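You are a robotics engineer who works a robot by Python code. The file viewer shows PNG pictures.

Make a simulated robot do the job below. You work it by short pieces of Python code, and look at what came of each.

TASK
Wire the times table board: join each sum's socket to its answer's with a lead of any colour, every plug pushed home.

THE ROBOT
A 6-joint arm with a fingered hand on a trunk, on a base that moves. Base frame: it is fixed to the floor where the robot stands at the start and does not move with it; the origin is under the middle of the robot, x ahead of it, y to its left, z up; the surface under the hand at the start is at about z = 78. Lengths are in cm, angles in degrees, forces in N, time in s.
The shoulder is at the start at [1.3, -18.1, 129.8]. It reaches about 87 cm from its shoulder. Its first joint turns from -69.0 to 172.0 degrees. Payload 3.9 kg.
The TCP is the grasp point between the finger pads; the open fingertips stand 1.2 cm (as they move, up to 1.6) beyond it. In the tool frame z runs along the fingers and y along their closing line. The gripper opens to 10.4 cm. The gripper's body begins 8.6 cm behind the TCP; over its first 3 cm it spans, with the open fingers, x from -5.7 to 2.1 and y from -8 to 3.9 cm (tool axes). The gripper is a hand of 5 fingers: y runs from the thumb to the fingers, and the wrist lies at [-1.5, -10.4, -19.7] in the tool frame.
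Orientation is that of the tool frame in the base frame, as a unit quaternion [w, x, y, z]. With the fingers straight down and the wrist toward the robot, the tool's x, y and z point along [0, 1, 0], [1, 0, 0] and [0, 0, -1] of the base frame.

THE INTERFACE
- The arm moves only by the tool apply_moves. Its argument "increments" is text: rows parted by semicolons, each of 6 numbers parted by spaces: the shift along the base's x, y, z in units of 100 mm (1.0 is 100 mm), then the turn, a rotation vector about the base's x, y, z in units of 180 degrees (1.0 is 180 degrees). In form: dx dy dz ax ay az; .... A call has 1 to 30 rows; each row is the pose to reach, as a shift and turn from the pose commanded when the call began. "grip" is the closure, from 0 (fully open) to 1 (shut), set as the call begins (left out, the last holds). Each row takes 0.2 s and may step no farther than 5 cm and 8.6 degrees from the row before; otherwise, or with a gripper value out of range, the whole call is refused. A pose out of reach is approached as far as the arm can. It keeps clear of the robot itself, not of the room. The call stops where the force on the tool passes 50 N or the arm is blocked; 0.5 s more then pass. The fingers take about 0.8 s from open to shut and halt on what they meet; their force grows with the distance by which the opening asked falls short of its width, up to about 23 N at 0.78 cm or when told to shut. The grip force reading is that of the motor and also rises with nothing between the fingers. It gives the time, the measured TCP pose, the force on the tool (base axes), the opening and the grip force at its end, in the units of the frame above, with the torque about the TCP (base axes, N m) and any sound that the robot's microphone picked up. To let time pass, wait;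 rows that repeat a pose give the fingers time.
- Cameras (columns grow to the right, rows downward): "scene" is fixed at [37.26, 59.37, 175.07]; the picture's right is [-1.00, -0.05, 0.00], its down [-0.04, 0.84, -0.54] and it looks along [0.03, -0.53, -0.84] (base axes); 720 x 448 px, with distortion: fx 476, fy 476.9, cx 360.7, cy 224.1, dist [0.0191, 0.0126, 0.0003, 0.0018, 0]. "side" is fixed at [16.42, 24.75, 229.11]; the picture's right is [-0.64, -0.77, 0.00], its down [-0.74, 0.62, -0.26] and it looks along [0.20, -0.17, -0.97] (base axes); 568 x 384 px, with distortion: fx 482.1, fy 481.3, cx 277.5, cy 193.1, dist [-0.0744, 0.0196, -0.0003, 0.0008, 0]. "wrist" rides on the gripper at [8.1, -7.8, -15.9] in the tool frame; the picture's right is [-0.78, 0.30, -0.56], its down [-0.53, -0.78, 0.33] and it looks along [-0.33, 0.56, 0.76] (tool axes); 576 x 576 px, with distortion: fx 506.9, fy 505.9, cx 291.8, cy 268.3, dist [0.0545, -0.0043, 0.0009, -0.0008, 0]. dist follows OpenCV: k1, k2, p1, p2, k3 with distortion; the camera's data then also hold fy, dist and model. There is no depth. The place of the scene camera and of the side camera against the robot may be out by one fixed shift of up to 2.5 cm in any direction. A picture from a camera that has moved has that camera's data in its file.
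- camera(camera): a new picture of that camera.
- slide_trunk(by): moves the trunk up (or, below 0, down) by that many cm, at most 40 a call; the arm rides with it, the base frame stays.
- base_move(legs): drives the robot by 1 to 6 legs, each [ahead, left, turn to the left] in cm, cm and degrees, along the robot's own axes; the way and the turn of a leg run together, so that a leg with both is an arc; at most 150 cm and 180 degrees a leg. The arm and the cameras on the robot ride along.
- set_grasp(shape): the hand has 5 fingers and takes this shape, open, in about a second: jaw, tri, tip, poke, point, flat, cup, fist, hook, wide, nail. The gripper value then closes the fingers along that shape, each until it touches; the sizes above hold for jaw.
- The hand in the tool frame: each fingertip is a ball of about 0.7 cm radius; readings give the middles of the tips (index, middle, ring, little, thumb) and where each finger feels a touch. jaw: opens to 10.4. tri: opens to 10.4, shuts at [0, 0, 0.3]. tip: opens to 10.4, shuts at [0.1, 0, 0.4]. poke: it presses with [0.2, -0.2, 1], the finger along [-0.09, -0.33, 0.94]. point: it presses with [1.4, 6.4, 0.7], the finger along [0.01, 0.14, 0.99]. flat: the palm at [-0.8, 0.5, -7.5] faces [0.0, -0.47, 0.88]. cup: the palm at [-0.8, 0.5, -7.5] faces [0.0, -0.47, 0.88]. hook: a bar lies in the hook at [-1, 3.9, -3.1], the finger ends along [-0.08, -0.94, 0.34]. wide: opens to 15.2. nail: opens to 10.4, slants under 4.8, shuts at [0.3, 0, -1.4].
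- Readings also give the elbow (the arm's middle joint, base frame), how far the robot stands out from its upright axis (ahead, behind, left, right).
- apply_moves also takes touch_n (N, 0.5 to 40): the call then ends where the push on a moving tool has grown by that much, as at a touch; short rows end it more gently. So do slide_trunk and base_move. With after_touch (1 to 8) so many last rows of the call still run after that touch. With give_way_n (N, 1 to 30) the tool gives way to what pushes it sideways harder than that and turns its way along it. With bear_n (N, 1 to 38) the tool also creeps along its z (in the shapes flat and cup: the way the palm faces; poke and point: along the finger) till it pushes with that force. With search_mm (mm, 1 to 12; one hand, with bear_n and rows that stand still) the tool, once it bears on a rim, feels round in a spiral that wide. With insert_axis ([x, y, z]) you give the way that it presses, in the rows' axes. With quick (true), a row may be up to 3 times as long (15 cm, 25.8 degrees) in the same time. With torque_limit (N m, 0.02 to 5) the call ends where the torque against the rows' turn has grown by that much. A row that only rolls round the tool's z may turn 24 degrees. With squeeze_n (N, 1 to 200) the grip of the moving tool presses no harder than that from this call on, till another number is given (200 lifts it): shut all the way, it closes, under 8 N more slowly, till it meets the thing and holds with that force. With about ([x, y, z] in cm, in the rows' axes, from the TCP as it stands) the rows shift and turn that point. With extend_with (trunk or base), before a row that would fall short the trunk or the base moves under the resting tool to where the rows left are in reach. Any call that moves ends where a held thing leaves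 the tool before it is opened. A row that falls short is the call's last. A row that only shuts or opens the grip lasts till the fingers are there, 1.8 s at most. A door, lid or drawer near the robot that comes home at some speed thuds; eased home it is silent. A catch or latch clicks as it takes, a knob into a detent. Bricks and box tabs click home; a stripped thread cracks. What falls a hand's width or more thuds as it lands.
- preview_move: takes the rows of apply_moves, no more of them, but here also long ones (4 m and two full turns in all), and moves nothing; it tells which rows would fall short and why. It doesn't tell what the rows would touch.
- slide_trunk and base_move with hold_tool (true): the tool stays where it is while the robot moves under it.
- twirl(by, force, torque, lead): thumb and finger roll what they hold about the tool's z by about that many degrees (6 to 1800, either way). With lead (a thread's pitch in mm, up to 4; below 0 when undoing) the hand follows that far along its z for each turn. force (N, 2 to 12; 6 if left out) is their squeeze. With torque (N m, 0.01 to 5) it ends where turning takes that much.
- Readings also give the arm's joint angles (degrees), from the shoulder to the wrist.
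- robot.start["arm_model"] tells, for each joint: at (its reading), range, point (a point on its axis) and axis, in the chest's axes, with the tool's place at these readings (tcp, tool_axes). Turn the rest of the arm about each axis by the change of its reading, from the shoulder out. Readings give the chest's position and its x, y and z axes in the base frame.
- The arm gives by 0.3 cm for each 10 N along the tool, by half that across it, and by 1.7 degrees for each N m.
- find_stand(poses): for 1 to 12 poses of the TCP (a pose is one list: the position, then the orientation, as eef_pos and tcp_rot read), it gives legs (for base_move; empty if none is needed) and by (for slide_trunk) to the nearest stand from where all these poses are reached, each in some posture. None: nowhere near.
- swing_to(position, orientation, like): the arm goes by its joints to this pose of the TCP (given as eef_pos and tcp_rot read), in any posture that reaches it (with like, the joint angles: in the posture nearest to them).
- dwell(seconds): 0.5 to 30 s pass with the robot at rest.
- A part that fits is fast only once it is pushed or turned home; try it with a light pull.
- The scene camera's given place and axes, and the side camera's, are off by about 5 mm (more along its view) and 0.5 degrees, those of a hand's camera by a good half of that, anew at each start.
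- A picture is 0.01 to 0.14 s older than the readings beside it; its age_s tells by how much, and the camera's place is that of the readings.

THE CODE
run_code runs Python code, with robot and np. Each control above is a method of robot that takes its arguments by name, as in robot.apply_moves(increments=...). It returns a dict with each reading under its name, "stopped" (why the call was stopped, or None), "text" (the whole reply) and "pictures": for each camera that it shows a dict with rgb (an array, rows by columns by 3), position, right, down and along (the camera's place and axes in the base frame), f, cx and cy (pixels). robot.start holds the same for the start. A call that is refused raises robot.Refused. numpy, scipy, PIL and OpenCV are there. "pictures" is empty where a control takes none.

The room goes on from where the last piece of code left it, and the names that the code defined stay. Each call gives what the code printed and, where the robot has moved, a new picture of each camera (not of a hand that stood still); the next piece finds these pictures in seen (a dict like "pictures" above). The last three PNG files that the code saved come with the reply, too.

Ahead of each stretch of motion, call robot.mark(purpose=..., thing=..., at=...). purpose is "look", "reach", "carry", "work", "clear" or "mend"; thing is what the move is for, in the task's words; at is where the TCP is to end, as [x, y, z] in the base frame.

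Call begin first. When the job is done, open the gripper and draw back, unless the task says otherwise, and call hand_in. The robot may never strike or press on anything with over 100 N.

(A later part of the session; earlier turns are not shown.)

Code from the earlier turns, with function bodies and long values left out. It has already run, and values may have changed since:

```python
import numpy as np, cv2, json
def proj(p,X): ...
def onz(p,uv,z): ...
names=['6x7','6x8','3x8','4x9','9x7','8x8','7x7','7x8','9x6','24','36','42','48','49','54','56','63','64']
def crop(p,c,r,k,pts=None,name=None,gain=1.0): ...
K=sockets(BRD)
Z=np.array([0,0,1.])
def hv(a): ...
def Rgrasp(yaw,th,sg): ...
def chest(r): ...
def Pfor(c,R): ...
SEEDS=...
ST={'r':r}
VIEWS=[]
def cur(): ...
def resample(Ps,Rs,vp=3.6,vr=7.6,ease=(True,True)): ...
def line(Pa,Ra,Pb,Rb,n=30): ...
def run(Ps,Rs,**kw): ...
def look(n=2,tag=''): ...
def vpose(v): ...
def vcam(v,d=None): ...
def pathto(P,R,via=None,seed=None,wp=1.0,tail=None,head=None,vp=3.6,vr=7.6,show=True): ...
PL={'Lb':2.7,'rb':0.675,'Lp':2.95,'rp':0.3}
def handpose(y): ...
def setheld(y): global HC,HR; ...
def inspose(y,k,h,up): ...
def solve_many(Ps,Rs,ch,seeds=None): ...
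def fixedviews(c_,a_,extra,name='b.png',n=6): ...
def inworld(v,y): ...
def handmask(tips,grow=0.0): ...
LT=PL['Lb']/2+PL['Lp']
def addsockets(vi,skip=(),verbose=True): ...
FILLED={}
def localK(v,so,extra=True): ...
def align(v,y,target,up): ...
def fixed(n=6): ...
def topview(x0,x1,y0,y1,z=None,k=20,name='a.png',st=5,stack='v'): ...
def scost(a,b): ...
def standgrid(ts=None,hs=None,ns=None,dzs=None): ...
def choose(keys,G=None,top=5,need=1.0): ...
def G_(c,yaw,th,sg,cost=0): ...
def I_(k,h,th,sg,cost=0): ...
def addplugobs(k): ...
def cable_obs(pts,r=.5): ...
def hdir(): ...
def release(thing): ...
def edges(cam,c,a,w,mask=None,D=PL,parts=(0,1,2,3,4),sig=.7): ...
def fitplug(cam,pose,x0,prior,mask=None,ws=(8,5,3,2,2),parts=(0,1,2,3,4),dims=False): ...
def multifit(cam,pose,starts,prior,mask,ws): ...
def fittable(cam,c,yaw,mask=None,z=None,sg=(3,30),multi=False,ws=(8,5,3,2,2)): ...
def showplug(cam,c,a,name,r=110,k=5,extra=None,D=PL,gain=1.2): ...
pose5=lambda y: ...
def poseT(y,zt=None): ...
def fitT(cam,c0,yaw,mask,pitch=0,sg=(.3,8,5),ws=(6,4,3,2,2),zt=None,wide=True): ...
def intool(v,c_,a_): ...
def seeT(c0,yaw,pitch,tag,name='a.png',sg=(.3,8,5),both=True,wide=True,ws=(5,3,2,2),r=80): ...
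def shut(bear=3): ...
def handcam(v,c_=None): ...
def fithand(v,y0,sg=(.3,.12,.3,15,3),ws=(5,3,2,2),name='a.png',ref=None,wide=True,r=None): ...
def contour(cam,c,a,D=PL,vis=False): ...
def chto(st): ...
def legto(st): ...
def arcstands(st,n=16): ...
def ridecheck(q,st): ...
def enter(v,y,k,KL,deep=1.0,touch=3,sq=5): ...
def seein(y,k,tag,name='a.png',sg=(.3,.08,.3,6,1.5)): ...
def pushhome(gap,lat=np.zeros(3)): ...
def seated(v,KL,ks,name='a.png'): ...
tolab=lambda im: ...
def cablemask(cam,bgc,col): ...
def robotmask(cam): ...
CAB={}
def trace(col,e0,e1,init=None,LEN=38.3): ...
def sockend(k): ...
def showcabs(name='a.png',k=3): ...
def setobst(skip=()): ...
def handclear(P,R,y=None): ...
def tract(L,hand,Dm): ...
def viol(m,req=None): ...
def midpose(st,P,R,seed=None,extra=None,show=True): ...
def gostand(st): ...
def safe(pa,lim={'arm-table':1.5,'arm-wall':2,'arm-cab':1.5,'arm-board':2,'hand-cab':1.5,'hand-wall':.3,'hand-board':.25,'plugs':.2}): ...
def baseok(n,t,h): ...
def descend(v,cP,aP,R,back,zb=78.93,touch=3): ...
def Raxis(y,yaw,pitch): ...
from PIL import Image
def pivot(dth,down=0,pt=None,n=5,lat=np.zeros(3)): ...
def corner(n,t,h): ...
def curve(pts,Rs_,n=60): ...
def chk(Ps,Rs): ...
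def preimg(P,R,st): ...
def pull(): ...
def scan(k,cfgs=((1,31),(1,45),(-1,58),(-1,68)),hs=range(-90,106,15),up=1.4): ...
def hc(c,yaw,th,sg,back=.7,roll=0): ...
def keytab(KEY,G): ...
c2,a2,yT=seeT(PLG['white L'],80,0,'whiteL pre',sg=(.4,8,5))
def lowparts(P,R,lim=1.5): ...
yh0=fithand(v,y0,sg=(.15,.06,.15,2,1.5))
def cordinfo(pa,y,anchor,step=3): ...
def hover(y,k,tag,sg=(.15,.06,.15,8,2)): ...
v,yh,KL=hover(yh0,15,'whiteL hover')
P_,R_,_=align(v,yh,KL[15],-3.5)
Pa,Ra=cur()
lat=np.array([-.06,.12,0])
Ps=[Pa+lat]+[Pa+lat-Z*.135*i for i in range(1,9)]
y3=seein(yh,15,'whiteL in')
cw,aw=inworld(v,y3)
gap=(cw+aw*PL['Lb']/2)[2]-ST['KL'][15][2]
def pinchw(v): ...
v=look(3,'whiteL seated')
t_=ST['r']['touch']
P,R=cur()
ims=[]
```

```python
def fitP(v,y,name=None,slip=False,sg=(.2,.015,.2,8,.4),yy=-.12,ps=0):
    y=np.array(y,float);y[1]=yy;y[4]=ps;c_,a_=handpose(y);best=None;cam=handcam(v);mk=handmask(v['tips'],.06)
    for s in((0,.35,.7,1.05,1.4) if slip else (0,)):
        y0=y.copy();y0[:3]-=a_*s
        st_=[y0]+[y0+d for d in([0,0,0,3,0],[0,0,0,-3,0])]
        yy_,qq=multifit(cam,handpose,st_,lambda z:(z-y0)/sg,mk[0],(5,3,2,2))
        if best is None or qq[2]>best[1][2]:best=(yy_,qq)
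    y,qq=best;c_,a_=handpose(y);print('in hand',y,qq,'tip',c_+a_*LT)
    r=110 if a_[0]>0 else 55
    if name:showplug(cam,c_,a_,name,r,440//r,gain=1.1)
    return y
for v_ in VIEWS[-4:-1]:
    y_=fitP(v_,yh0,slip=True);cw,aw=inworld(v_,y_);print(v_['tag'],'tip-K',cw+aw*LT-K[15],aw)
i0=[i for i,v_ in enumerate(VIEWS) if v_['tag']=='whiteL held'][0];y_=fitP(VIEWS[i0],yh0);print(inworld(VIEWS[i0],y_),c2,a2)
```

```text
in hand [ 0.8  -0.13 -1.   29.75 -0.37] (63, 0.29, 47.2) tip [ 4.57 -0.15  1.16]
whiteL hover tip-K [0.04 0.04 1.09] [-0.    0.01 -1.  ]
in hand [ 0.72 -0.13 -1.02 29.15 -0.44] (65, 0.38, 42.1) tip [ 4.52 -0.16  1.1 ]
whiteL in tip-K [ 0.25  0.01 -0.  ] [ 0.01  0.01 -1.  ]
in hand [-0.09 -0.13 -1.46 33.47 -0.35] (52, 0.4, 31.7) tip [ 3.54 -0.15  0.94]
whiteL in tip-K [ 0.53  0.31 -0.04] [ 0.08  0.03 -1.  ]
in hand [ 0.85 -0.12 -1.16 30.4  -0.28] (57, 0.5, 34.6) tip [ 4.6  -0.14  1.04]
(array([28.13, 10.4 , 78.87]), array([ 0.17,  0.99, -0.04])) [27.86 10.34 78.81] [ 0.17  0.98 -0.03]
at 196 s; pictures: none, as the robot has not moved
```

```python
FILLED[15]='white';setheld(None);fixed()
ims=[]
for nm,(x0,x1,y0,y1) in(('scene',(280,470,70,260)),('side',(260,450,90,280))):
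    ims.append(cv2.resize(np.clip(ST[nm]['rgb'][y0:y1,x0:x1]*1.2,0,255).astype(np.uint8),None,fx=4.5,fy=4.5,interpolation=cv2.INTER_CUBIC))
Image.fromarray(np.hstack(ims)).save('a.png');topview(15,70,-50,20,k=10,name='b.png')
```

```text
at 196 s; pictures: a.png, b.png
```

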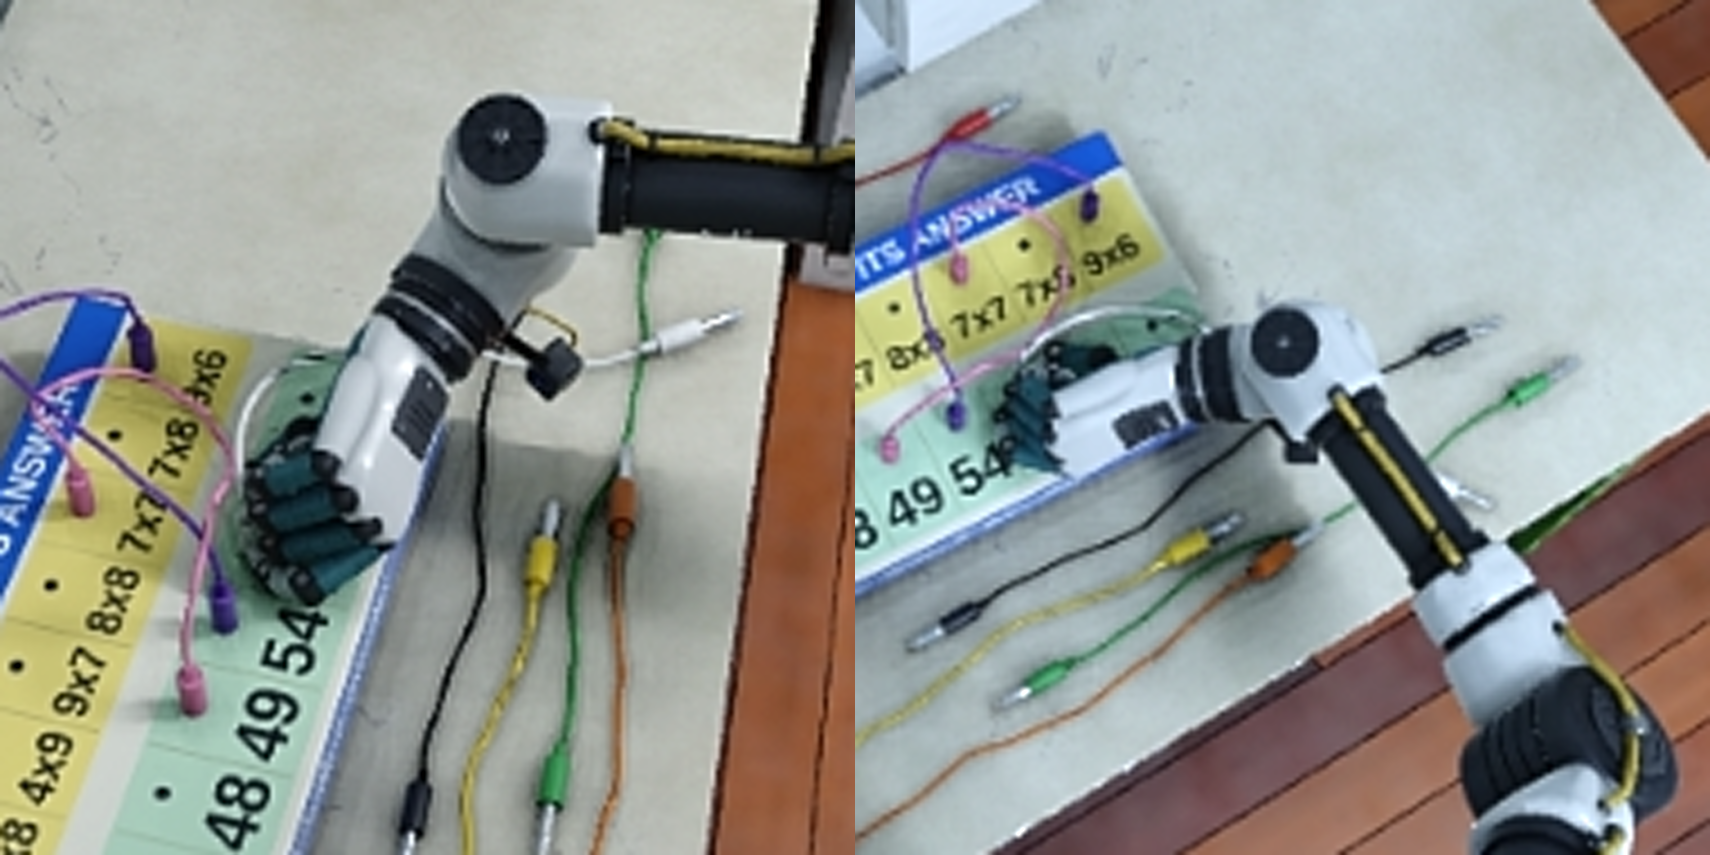

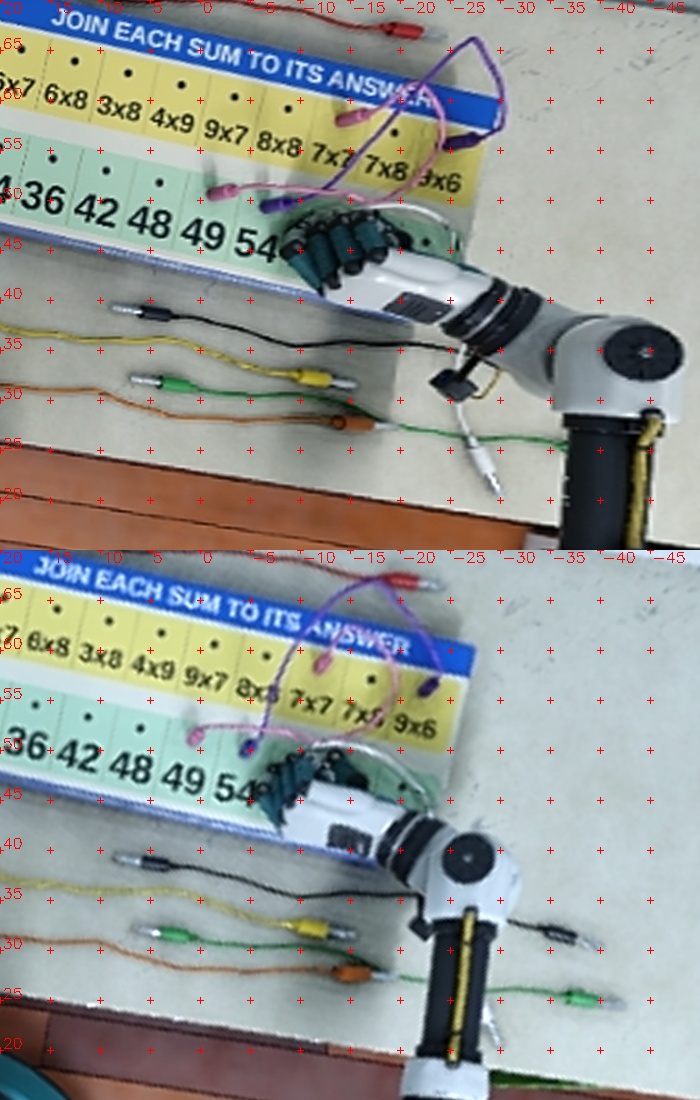

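```python
def fixedplug(c0,yaw,name='b.png'):
    out=[]
    for nm in('scene','side'):
        cam=ST[nm];c_,yw,qq=fittable(cam,np.array(c0,float),yaw,robotmask(cam),sg=(1,20),multi=True,ws=(3,2,2,1.5));out.append((c_,yw));print(nm,c_,round(yw,1),qq)
    return out
o=fixedplug([24.2,-27.9],-155)
cP=o[0][0];yw=o[0][1];aP=hv(yw);fixedviews(cP,aP,np.array([cP]))
trace('white',sockend(15),(cP-aP*1.35,-aP),init=[[49,-12,90],[47,-19,88],[42,-23,83],[36,-23,79],[30,-25,78.5]]);trace('pink',sockend(6),sockend(13));showcabs(k=3);setobst()
print(CAB['white'][::3].round(1).tolist())
for th in(36,40,44,48):
    R=Rgrasp(yw,th,-1);P=Pfor(np.r_[cP[:2],78.93]-aP*.7,R);print(th,handclear(P,R),solve_many(P[None],R[None],chest(ST['r']),SEEDS),lowparts(P,R,1.0))
```

```text
scene [ 24.25 -28.18  78.78] -155.4 (80, 0.25, 63.7)
side [ 24.44 -28.3   78.78] -155.4 (22, 0.26, 15.0)
white cost 80 top [ 48.2 -12.1  89.2]
pink cost 20 top [49.1 -3.8 91.6]
[[47.7, -8.7, 85.8], [47.9, -9.5, 88.0], [48.2, -11.4, 89.1], [48.1, -13.6, 89.0], [47.3, -15.9, 88.0], [46.0, -18.0, 86.8], [44.3, -19.7, 86.0], [42.3, -21.1, 85.3], [40.1, -22.1, 84.4], [37.9, -22.7, 83.4], [35.6, -23.0, 82.3], [33.3, -23.3, 81.3], [31.0, -23.8, 80.4], [29.0, -25.1, 79.5], [27.0, -26.7, 78.9]]
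36 [ 0.18 36.78  2.87  9.97  2.04] (array([2.76]), array([[ -6.23,  37.54,  85.46,  -9.9 , -93.05,  57.51]])) [([25.7, -29.8], 0.18, 0.7), ([24.1, -26.2], 0.2, 0.7), ([26.5, -31.0], 0.39, 0.8), ([23.6, -24.0], 0.75, 0.8)]
40 [ 0.18 36.34  1.74  9.35  1.96] (array([2.4]), array([[ -3.43,  35.27,  82.13, -14.22, -94.34,  53.83]])) [([25.7, -29.8], 0.18, 0.7), ([24.1, -26.2], 0.2, 0.7), ([26.5, -31.0], 0.38, 0.8), ([23.6, -24.0], 0.72, 0.8)]
44 [ 0.19 35.98  0.71  8.92  1.85] (array([2.02]), array([[ -0.84,  33.23,  78.62, -18.49, -95.24,  50.59]])) [([25.7, -29.8], 0.19, 0.7), ([24.1, -26.2], 0.2, 0.7), ([26.5, -31.0], 0.37, 0.8), ([23.7, -23.9], 0.68, 0.8)]
48 [ 0.19 35.68 -0.01  8.61  1.7 ] (array([1.61]), array([[  1.58,  31.4 ,  74.94, -22.68, -95.83,  47.77]])) [([25.7, -29.8], 0.19, 0.7), ([24.1, -26.2], 0.21, 0.7), ([26.5, -31.0], 0.36, 0.8), ([23.7, -23.9], 0.64, 0.8)]
at 196 s; pictures: b.png, a.png
```

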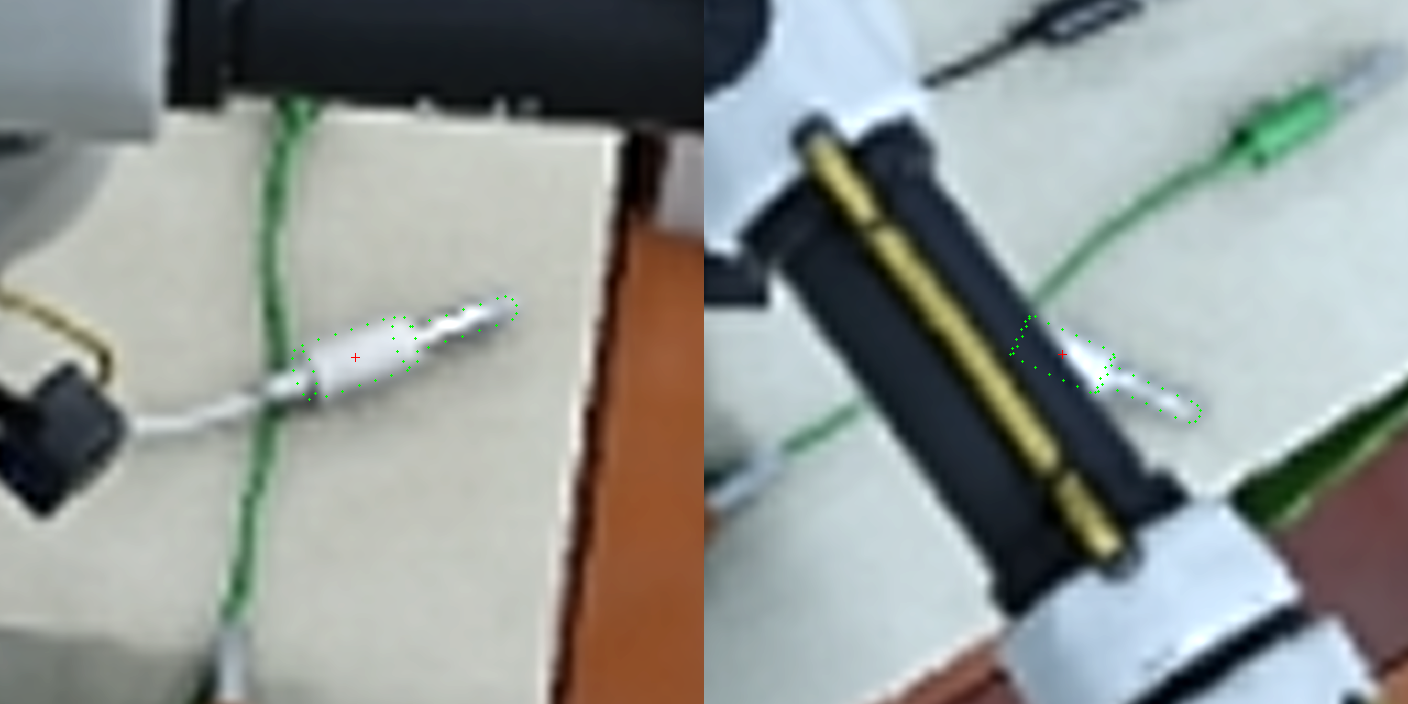

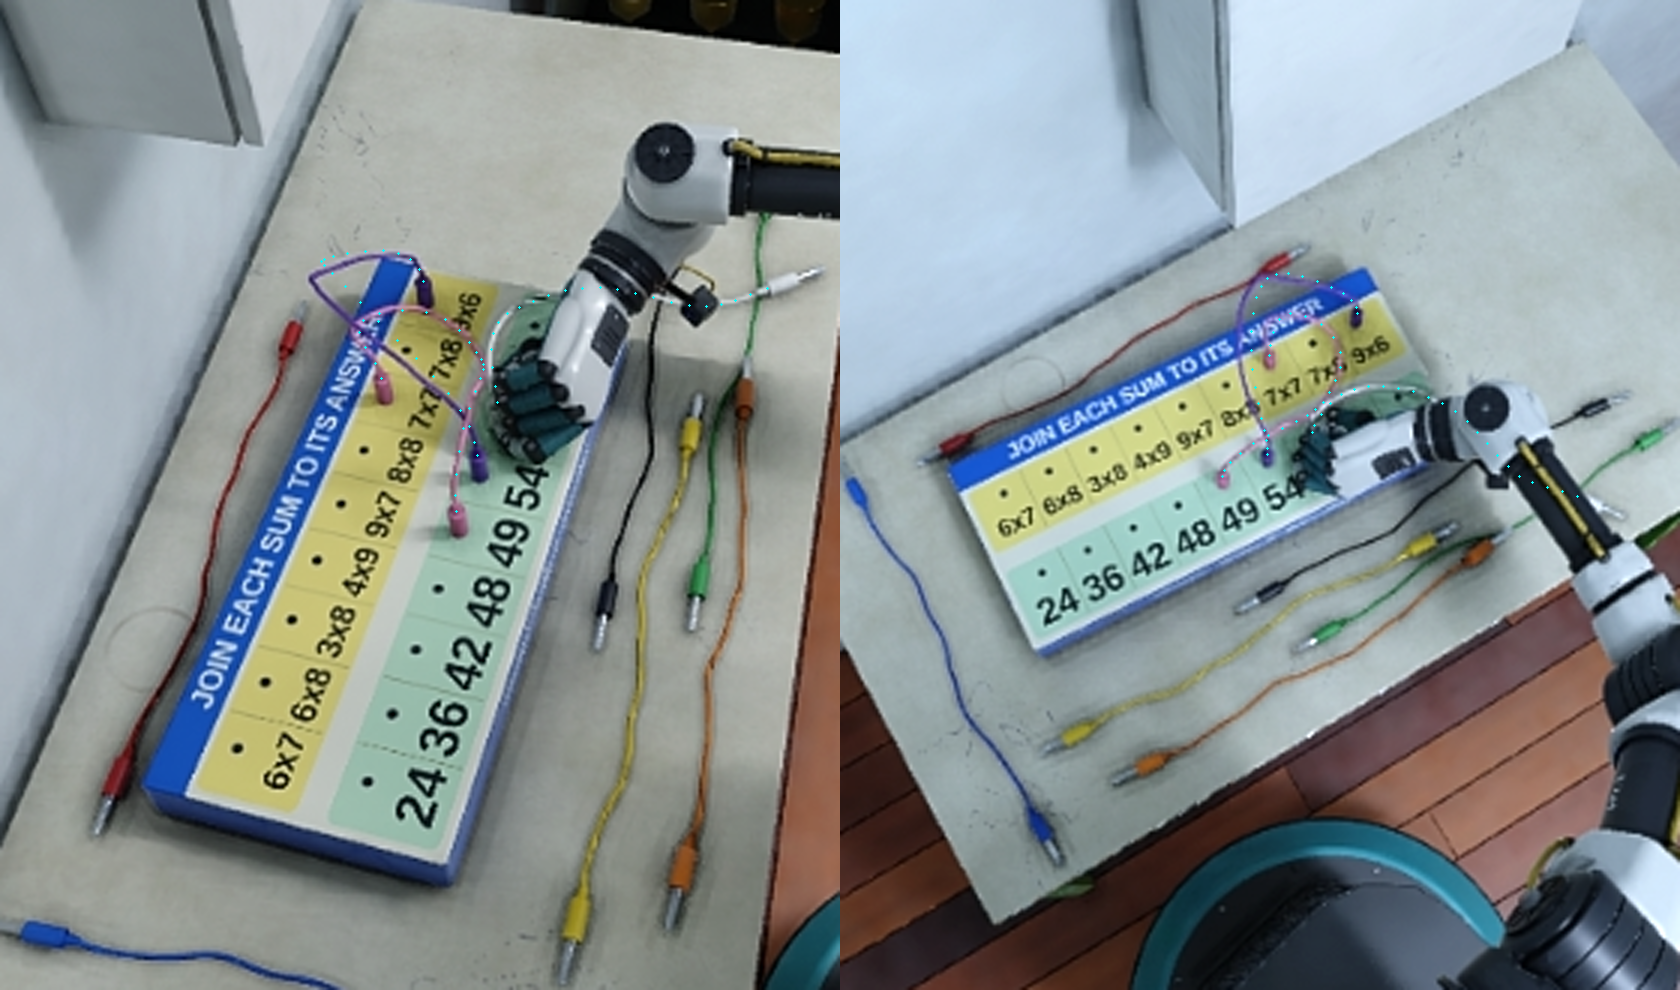

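```python
trace('purple',sockend(8),sockend(14));setobst()
Rg=Rgrasp(yw,41,-1);Ppre=Pfor(np.r_[cP[:2],78.93]-aP*.65,Rg)+Z*3
hd=hdir()
pa=pathto(Ppre,Rg,seed=[-3,35,82,-14,-94,54],head=-hd*3.0+Z*2.6,tail=Z*1.5,via=[(36,-15,92)],wp=.5);ok=safe(pa);print(ok)
for p,R in list(zip(*pa))[::2]:print(p.round(1),handclear(p,R).round(1))
```

```text
purple cost 16 top [59.  -8.6 97.3]
q0 [   1.   57.   82.  125.  -56. -153.] q1 [  -5.   40.   90.  -10. -102.   52.]
arm-table 10.2, arm-wall 33.2, arm-cab 18.9, arm-board 7.7, hand-table 4.7, hand-wall 29.2, hand-cab 18.5, hand-board 2.8, self 9.4, plugs 2.5, joint 13.4, -j6 56.5, elbow 81.9, det 9.3
[[45.9, -9.0, 86.1], [44.8, -11.4, 87.8], [42.8, -13.6, 89.4], [40.0, -15.7, 90.1], [37.1, -18.0, 90.0], [33.9, -20.8, 89.2], [30.6, -23.8, 87.6], [27.3, -26.7, 85.3]]
31 rows; preview: every row is in reach
True
[47.9 -8.5 84.3] [ 4.8 27.3  1.   0.8  1.3]
[45.6 -9.7 86.5] [ 8.4 29.3  3.4  2.8  2.2]
[ 44.8 -11.4  87.8] [ 9.9 29.6  4.9  3.8  3. ]
[ 43.5 -12.9  88.9] [11.2 29.3  6.2  5.2  4.5]
[ 41.9 -14.2  89.7] [11.8 29.5  6.8  6.3  5.3]
[ 40.2 -15.6  90.1] [11.8 30.1  6.8  7.4  5.8]
[ 38.4 -17.   90.2] [11.5 30.6  6.5  7.8  6.6]
[ 36.6 -18.4  90. ] [11.  31.2  6.   8.6  6.6]
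[ 34.9 -20.   89.6] [10.4 32.2  5.4 10.3  5.6]
[ 33.1 -21.5  88.9] [ 9.7 33.4  4.7 12.6  4.6]
[ 31.3 -23.1  88.1] [ 8.9 34.3  4.5 14.5  3.8]
[ 29.6 -24.7  87. ] [ 8.1 35.4  5.1 16.5  4.3]
[ 27.8 -26.2  85.7] [ 7.2 36.9  7.  14.1  5.7]
[ 26.  -27.5  84.3] [ 6.1 37.5  7.7 11.6  5.5]
[ 24.2 -28.3  82.8] [ 4.9 36.4  5.8 10.3  4.7]
[ 23.9 -28.4  81. ] [ 3.2 36.3  4.   9.7  3.4]
at 196 s; pictures: scene, wrist, side
```

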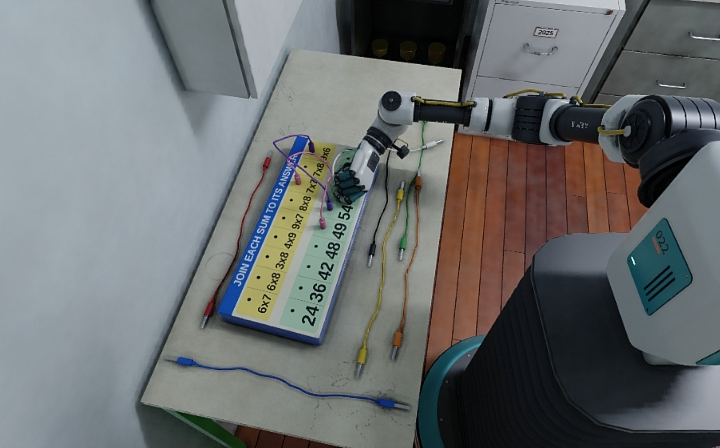

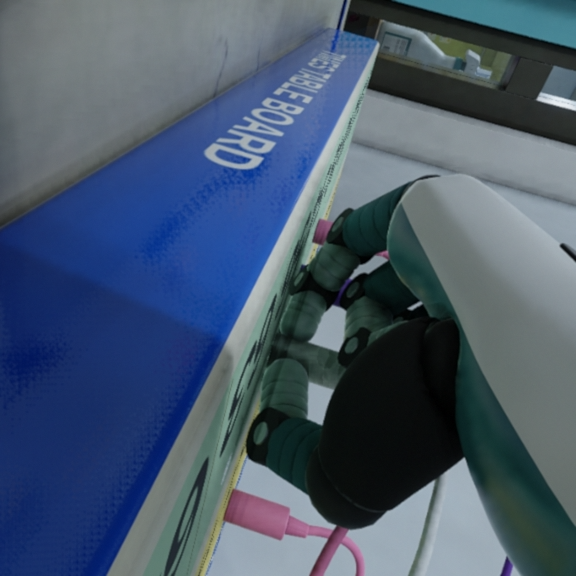

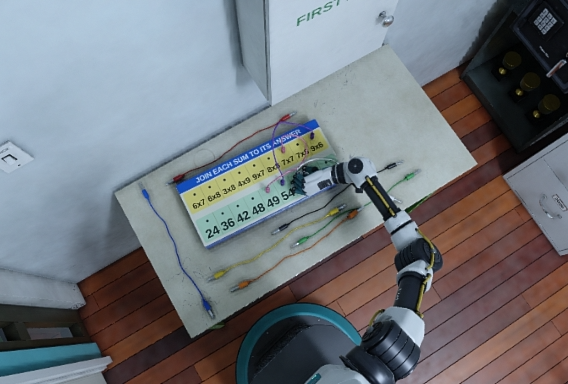

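```python
def backoff(thing,k,b=3.0,u=2.2,lat=0):
    rr=release(thing);Pa,Ra=cur();hd=hdir();P=Pa-hd*b+Z*u+np.cross(Z,hd)*lat
    rr=run(*resample(*line(Pa,Ra,P,Ra),vp=2.2,ease=(True,False)))
    v=look(3,'after '+names[k]);so=addsockets(len(VIEWS)-1);KL=localK(v,so)[0] if so else K;seated(v,KL,[k]);return v
v=backoff('white plug in the 56 socket',15,3.2,2.6)
fixed();o=fixedplug(cP,yw)
```

```text
t 199.2 stop None P [48.66, -8.34, 83.5] F [-1.5, -0.7, 1.5] T [-0.03, -0.03, 0.01] w 2.45 0.0 q [   9.   48.   74.  114.  -62. -152.]
    mean force : [-0.31, -0.43, -0.17]
    touch : [None, [-1.2, 0.05, -2.34], None, None, None]
    joints allow a turn about the tool's z of : [60.0, -70.0]
    stops so far : 1
t 200.4 stop None P [45.75, -8.96, 86.55] F [-0.1, 0.3, -0.4] T [0.0, -0.01, 0.01] w 2.43 0.1 q [  -0.   58.   84.  125.  -55. -152.]
    joints allow a turn about the tool's z of : [50.0, -80.0]
    stops so far : 1
socket px off {16: [-0.8, 3.7]}
56 gap [ 0.02 -0.03  0.03] (41, 0.25, 27.6)
scene [ 24.27 -28.17  78.78] -154.9 (74, 0.29, 56.7)
side [ 24.25 -28.18  78.78] -155.4 (0, 9, 0)
at 200 s; pictures: scene, wrist, side, a.png
```

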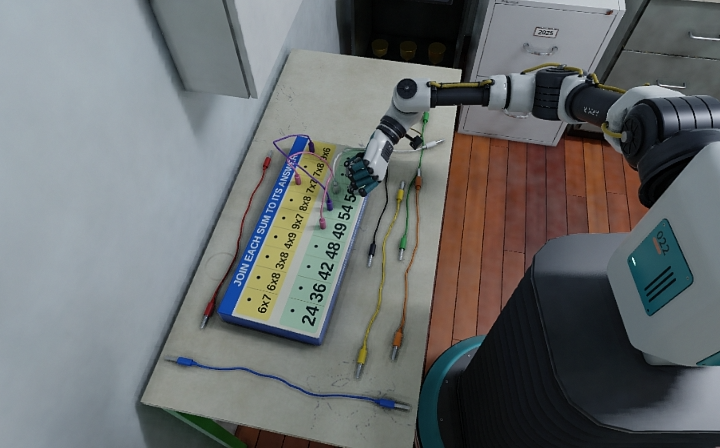

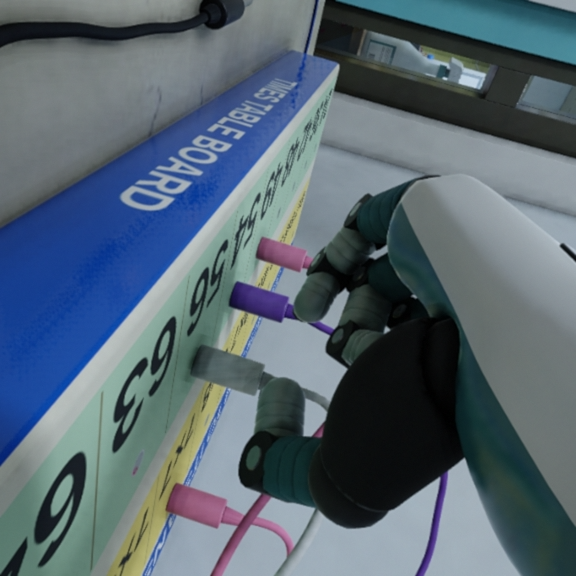

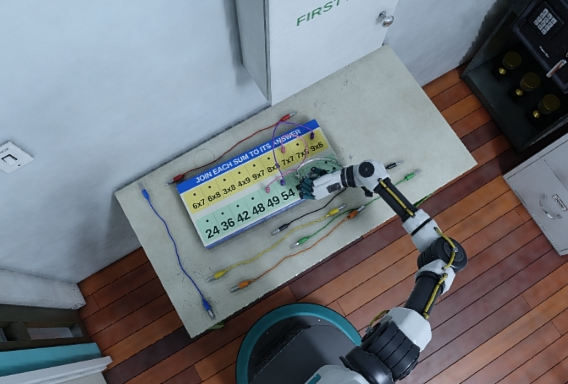

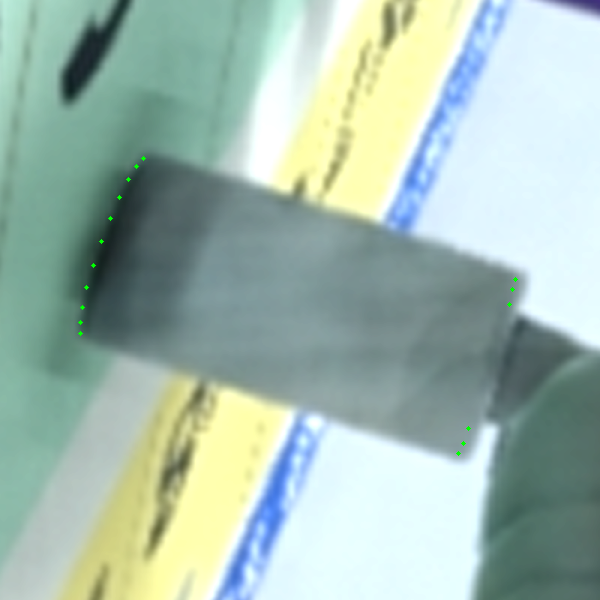

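```python
pa=pathto(Ppre,Rg,seed=[-3,35,82,-14,-94,54],tail=Z*1.5,via=[(36,-16,91)],wp=.5);ok=safe(pa);print(ok,np.array([handclear(p,R) for p,R in zip(*pa)]).min(0))
if ok:
    robot.mark(purpose='reach',thing='free plug of the white lead',at=Ppre.round(1).tolist())
    rr=run(*pa)
    c2,a2,yT=seeT(cP,yw,2,'whiteR pre');print(c2-cP)
```

```text
q0 [   0.   58.   83.  126.  -56. -153.] q1 [  -5.   40.   90.  -10. -101.   52.]
arm-table 10.2, arm-wall 33.3, arm-cab 19.2, arm-board 8.1, hand-table 4.7, hand-wall 29.2, hand-cab 18.8, hand-board 3.3, self 9.3, plugs 2.8, joint 13.5, -j6 56.0, elbow 82.6, det 10.0
[[45.7, -9.0, 86.5], [44.6, -11.6, 87.6], [42.7, -14.1, 88.7], [40.1, -16.5, 89.2], [37.1, -18.9, 89.1], [34.0, -21.6, 88.4], [30.7, -24.4, 87.0], [27.3, -26.9, 85.0]]
29 rows; preview: every row is in reach
True [ 3.19 29.25  3.41  2.94  2.31]
t 207.3 stop None P [24.02, -28.58, 81.0] F [-0.5, -0.3, -0.1] T [-0.04, -0.01, 0.03] w 2.43 0.0 q [  -4.   38.   88.  -12. -100.   52.]
    joints allow a turn about the tool's z of : [80.0, -140.0]
    stops so far : 1
whiteR pre plug [ 24.17 -28.17  78.8 ] yaw -151.9 pitch 1.1 (64, 0.51, 37.4) in tool [  1.66   0.03   1.63 138.11   3.05]
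[-0.08  0.01  0.02]
at 207 s; pictures: scene, wrist, side, a.png
```

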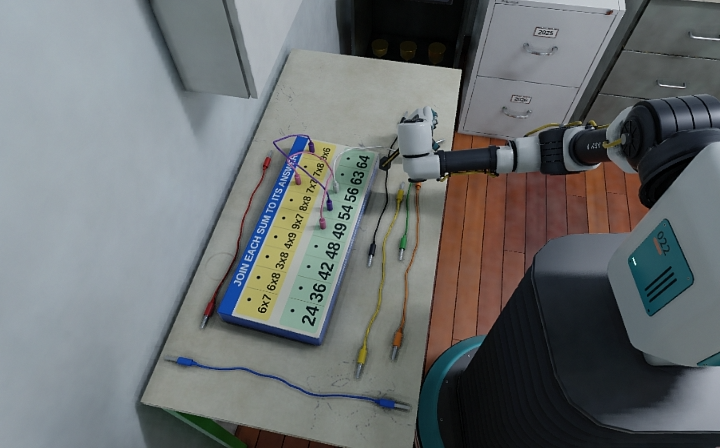

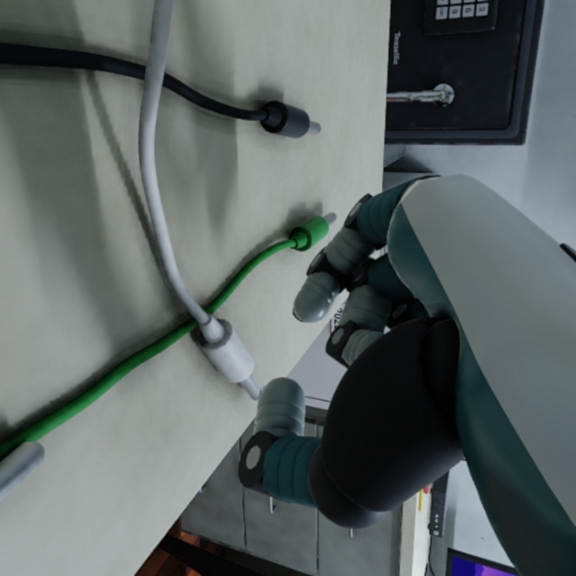

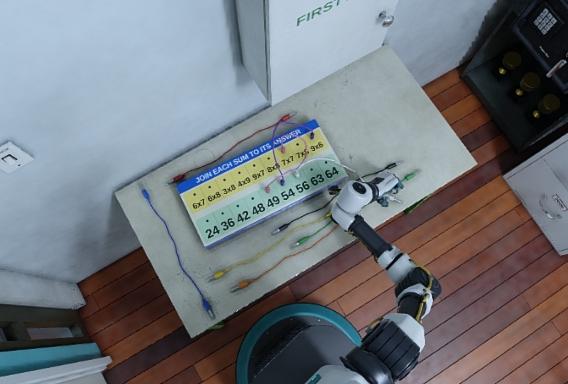

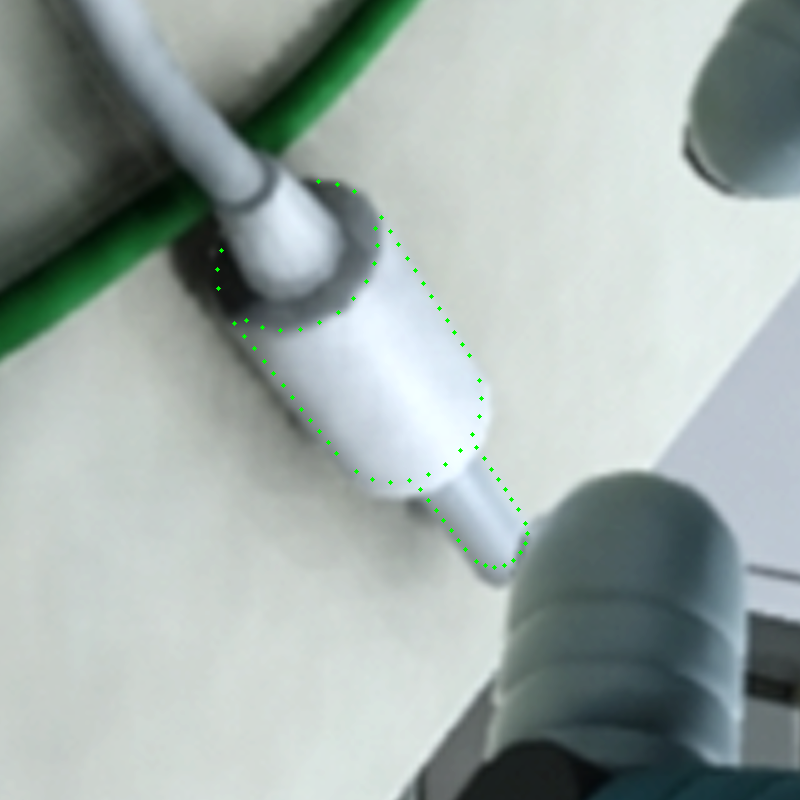

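```python
v=VIEWS[-1];cam=vcam(v);mk=handmask(v['tips'],.06);best=None
for y_,p_ in((-155,2),(-155,5),(-156,8),(-154,0)):
    yT_,qq=fitT(cam,cP,y_,mk[0]|mk[1],p_,(.3,2,3),(4,3,2,2));print(yT_,qq)
    if best is None or qq[2]>best[1][2]:best=(yT_,qq)
yT=best[0];c2,a2=poseT(yT);showplug(cam,c2,a2,'a.png',70,6);print(c2,a2)
print('green cord',[onz(cam,np.array(u,float),78.3).round(1).tolist() for u in((100,388),(160,345),(190,324),(225,294),(255,263))])
```

```text
[  24.13  -28.2  -152.65    0.67] (67, 0.56, 35.2)
[  24.16  -28.18 -152.23    0.95] (65, 0.5, 35.4)
[  24.14  -28.19 -152.41    0.86] (67, 0.52, 31.8)
[  24.16  -28.18 -152.19    0.99] (64, 0.49, 36.5)
[ 24.16 -28.18  78.8 ] [-0.88 -0.47 -0.02]
green cord [[26.9, -22.3, 78.3], [26.5, -25.0, 78.3], [26.2, -26.8, 78.3], [26.0, -29.5, 78.3], [26.0, -32.4, 78.3]]
at 207 s; pictures: a.png
```

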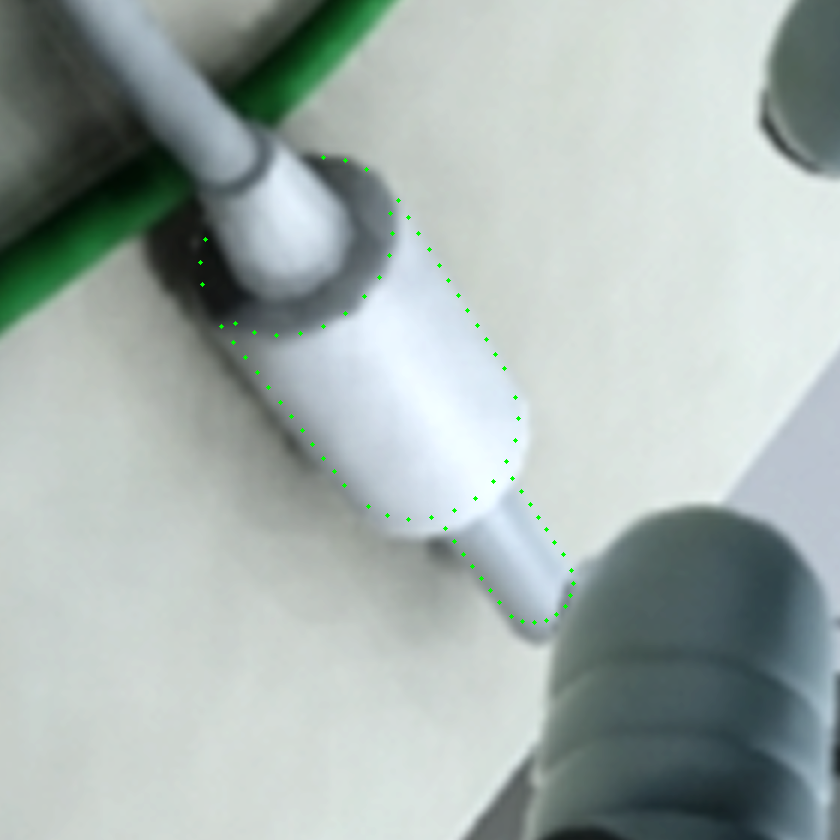

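```python
bk=c2-a2*1.35;a2=hv(-155.3);c2=bk+a2*1.35;c2[2]=78.8;showplug(cam,c2,a2,'b.png',70,6)
Rg=Rgrasp(-155.3,41,-1)
robot.mark(purpose='reach',thing='free plug of the white lead',at=Pfor(c2,Rg).round(1).tolist())
rr=descend(VIEWS[-1],c2,a2,Rg,.72)
rr=shut()
v=look(2,'whiteR held');y0=intool(v,c2,a2);print(y0);y0[1]=-.12;yh0=fithand(v,y0,sg=(.15,.06,.15,2,1.5));setheld(yh0)
```

```text
clear [ 0.19 36.4   1.58  9.32  1.96]
t 209.9 stop stopped in row 8: the force on the tool changed by as much as was asked; the commanded pose now lies on the row's line, as far along as the tool got P [24.02, -28.66, 78.11] F [-0.5, -0.5, 1.2] T [-0.01, -0.02, -0.01] w 2.35 0.1 q [ -2.  35.  82. -15. -95.  52.]
    joints allow a turn about the tool's z of : [70.0, -130.0]
    stops so far : 1
    stopped in row 8 : the force on the tool changed by as much as was asked; the commanded pose now lies on the row's line, as far along as the tool got
target [ 23.84 -28.36  77.99] tips [[25.82, -29.85, 79.02], [24.27, -26.34, 79.09]]
t 211.9 stop None P [23.88, -28.57, 78.14] F [-0.9, 0.8, 3.4] T [0.03, -0.03, 0.04] w 0.61 5.3 q [ -3.  35.  82. -15. -96.  52.]
    mean force : [0.13, -0.99, 3.62]
    touch : [[0.09, 0.43, -0.97], None, None, None, [0.14, -1.02, -1.04]]
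    joints allow a turn about the tool's z of : [70.0, -130.0]
    stops so far : 1
[0.33, 0.9, -1.18] [0.21, -1.51, -1.43] [[25.18821146546813, -28.96826457062816, 78.80428013172163], [24.256504460973613, -26.746756710483766, 79.09033062567771]]
[  0.13  -0.05  -0.74 138.92   0.28]
in hand [ -0.02  -0.16  -0.7  137.32   0.2 ] (38, 0.24, 19.5) tip [-3.21 -0.14  2.25] pinch [ 0.27 -0.3  -1.3 ]
at 212 s; pictures: scene, wrist, side, b.png, a.png
```

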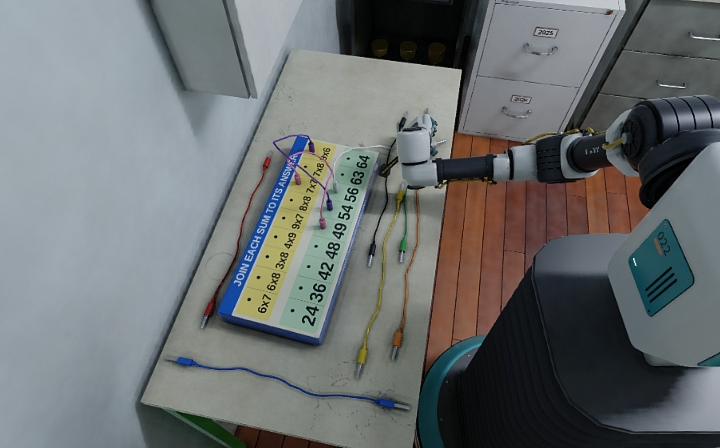

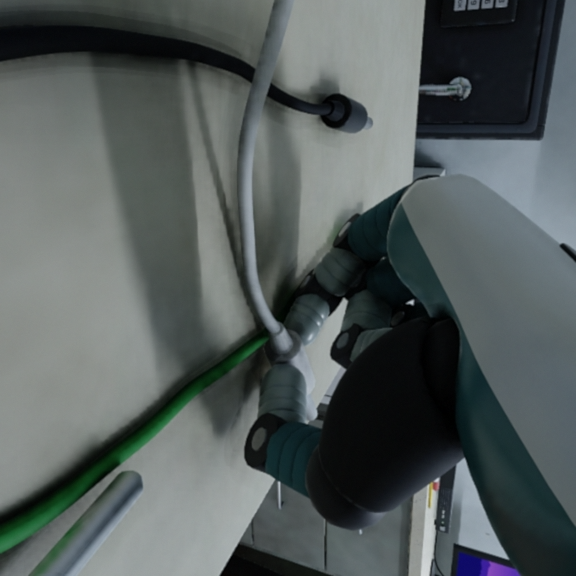

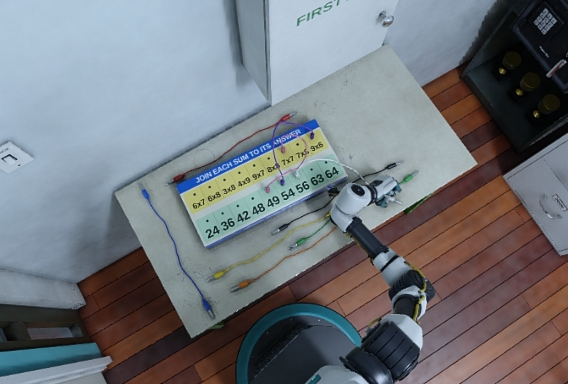

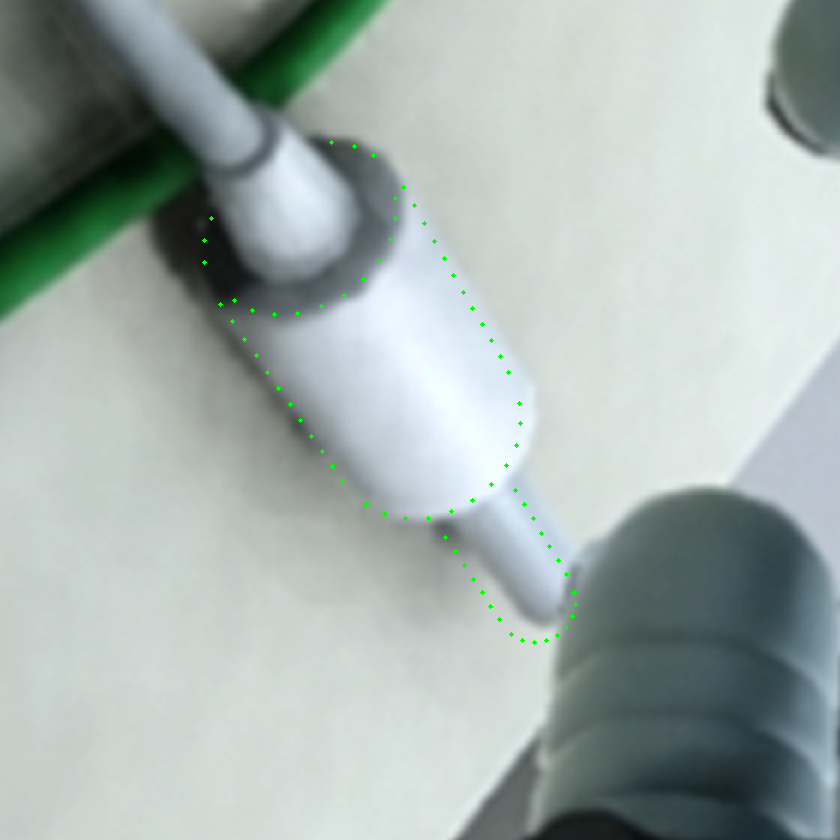

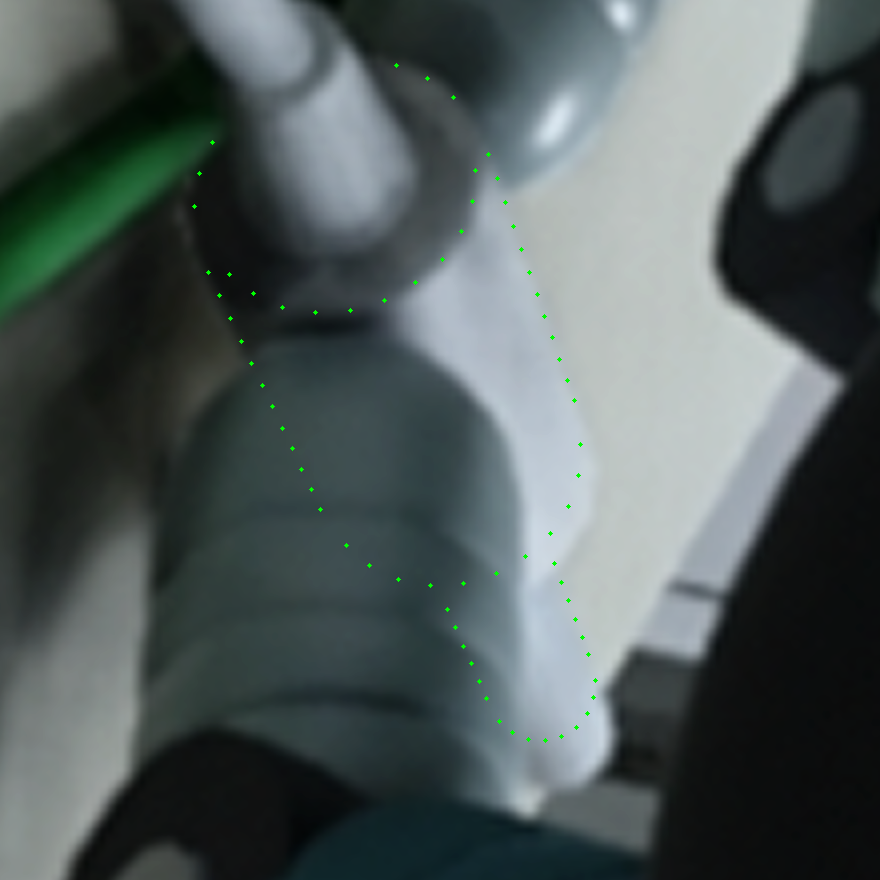

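```python
t_=ST['r']['touch'];ym=np.mean([t_[0],t_[4]],0)[1]
y0=yh0.copy();y0[1]=ym;y0[0]+=.1;y0[2]-=.15;y0[3]=139;y0[4]=-1
yh0=fithand(v,y0,sg=(.2,.04,.2,3,2));setheld(yh0);setobst(skip=('white','pink'))
Ph,Rh=inspose(yh0,7,25,1.0);print(handclear(Ph,Rh))
pa=pathto(Ph,Rh,seed=[21,33,54,1,-42,87],head=Z*2.0,tail=Z*.8-hv(25)*2.5,via=[(38,-26,88)],wp=.7,vp=2.6);print(safe(pa))
cordinfo(pa,yh0,K[15]+Z*5,2)
```

```text
in hand [  0.04  -0.3   -0.89 138.48  -1.57] (40, 0.26, 22.0) tip [-3.22 -0.42  2.  ] pinch [ 0.27 -0.3  -1.3 ]
[ 8.81 16.32  3.79  1.54 -0.38]
q0 [ -3.  37.  85. -12. -98.  52.] q1 [  8.  35.  85.   5. -39.  97.]
arm-table 8.0, arm-wall 31.2, arm-cab 19.8, arm-board 8.3, hand-table 2.0, hand-wall 18.4, hand-cab 15.1, hand-board 1.8, self 8.3, plugs 1.3, joint 17.4, -j6 39.0, elbow 84.6, det 17.6
[[23.9, -28.6, 80.1], [28.0, -28.4, 82.7], [32.0, -27.9, 85.1], [35.8, -27.0, 86.7], [39.6, -25.8, 87.6], [43.5, -24.2, 88.0], [47.4, -22.2, 88.3], [51.2, -19.7, 88.6]]
18 rows; preview: every row is in reach
True
[ 23.9 -28.6  79. ] exit [0.92 0.39 0.01] d 32 anchor in tool [ 0.51 -0.25 -0.82] [ 1.2 36.2  2.3  9.4 13.5]
[ 26.7 -28.5  81.9] exit [0.91 0.4  0.12] d 30 anchor in tool [ 0.63 -0.3  -0.71] [ 4.1 34.7  5.8  9.1 12.4]
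[ 31.  -28.1  84.6] exit [0.86 0.41 0.29] d 26 anchor in tool [ 0.75 -0.38 -0.54] [ 6.9 32.7  7.2 10.3 11.6]
[ 35.6 -27.1  86.7] exit [0.77 0.42 0.48] d 22 anchor in tool [ 0.8  -0.5  -0.33] [ 8.9 31.2  5.2 13.  12. ]
[ 40.4 -25.5  87.7] exit [0.63 0.39 0.67] d 18 anchor in tool [ 0.75 -0.65 -0.12] [10.  29.2  5.2 14.  12.8]
[ 45.1 -23.4  88.2] exit [0.45 0.31 0.84] d 15 anchor in tool [ 0.58 -0.82  0.03] [10.5 25.7  5.5  9.6  9.7]
[ 49.6 -20.9  88.5] exit [0.25 0.2  0.95] d 12 anchor in tool [ 0.27 -0.96  0.07] [10.8 22.3  5.8  5.4  5.2]
[ 53.5 -17.8  88.7] exit [0.05 0.04 1.  ] d 11 anchor in tool [-0.1  -0.99 -0.09] [10.1 19.1  5.   2.8  1.3]
[ 56.1 -16.2  88.1] exit [ 0. -0.  1.] d 11 anchor in tool [-0.24 -0.92 -0.32] [ 9.  16.8  4.   1.9 -0.1]
at 212 s; pictures: scene, wrist, side, a.png
```

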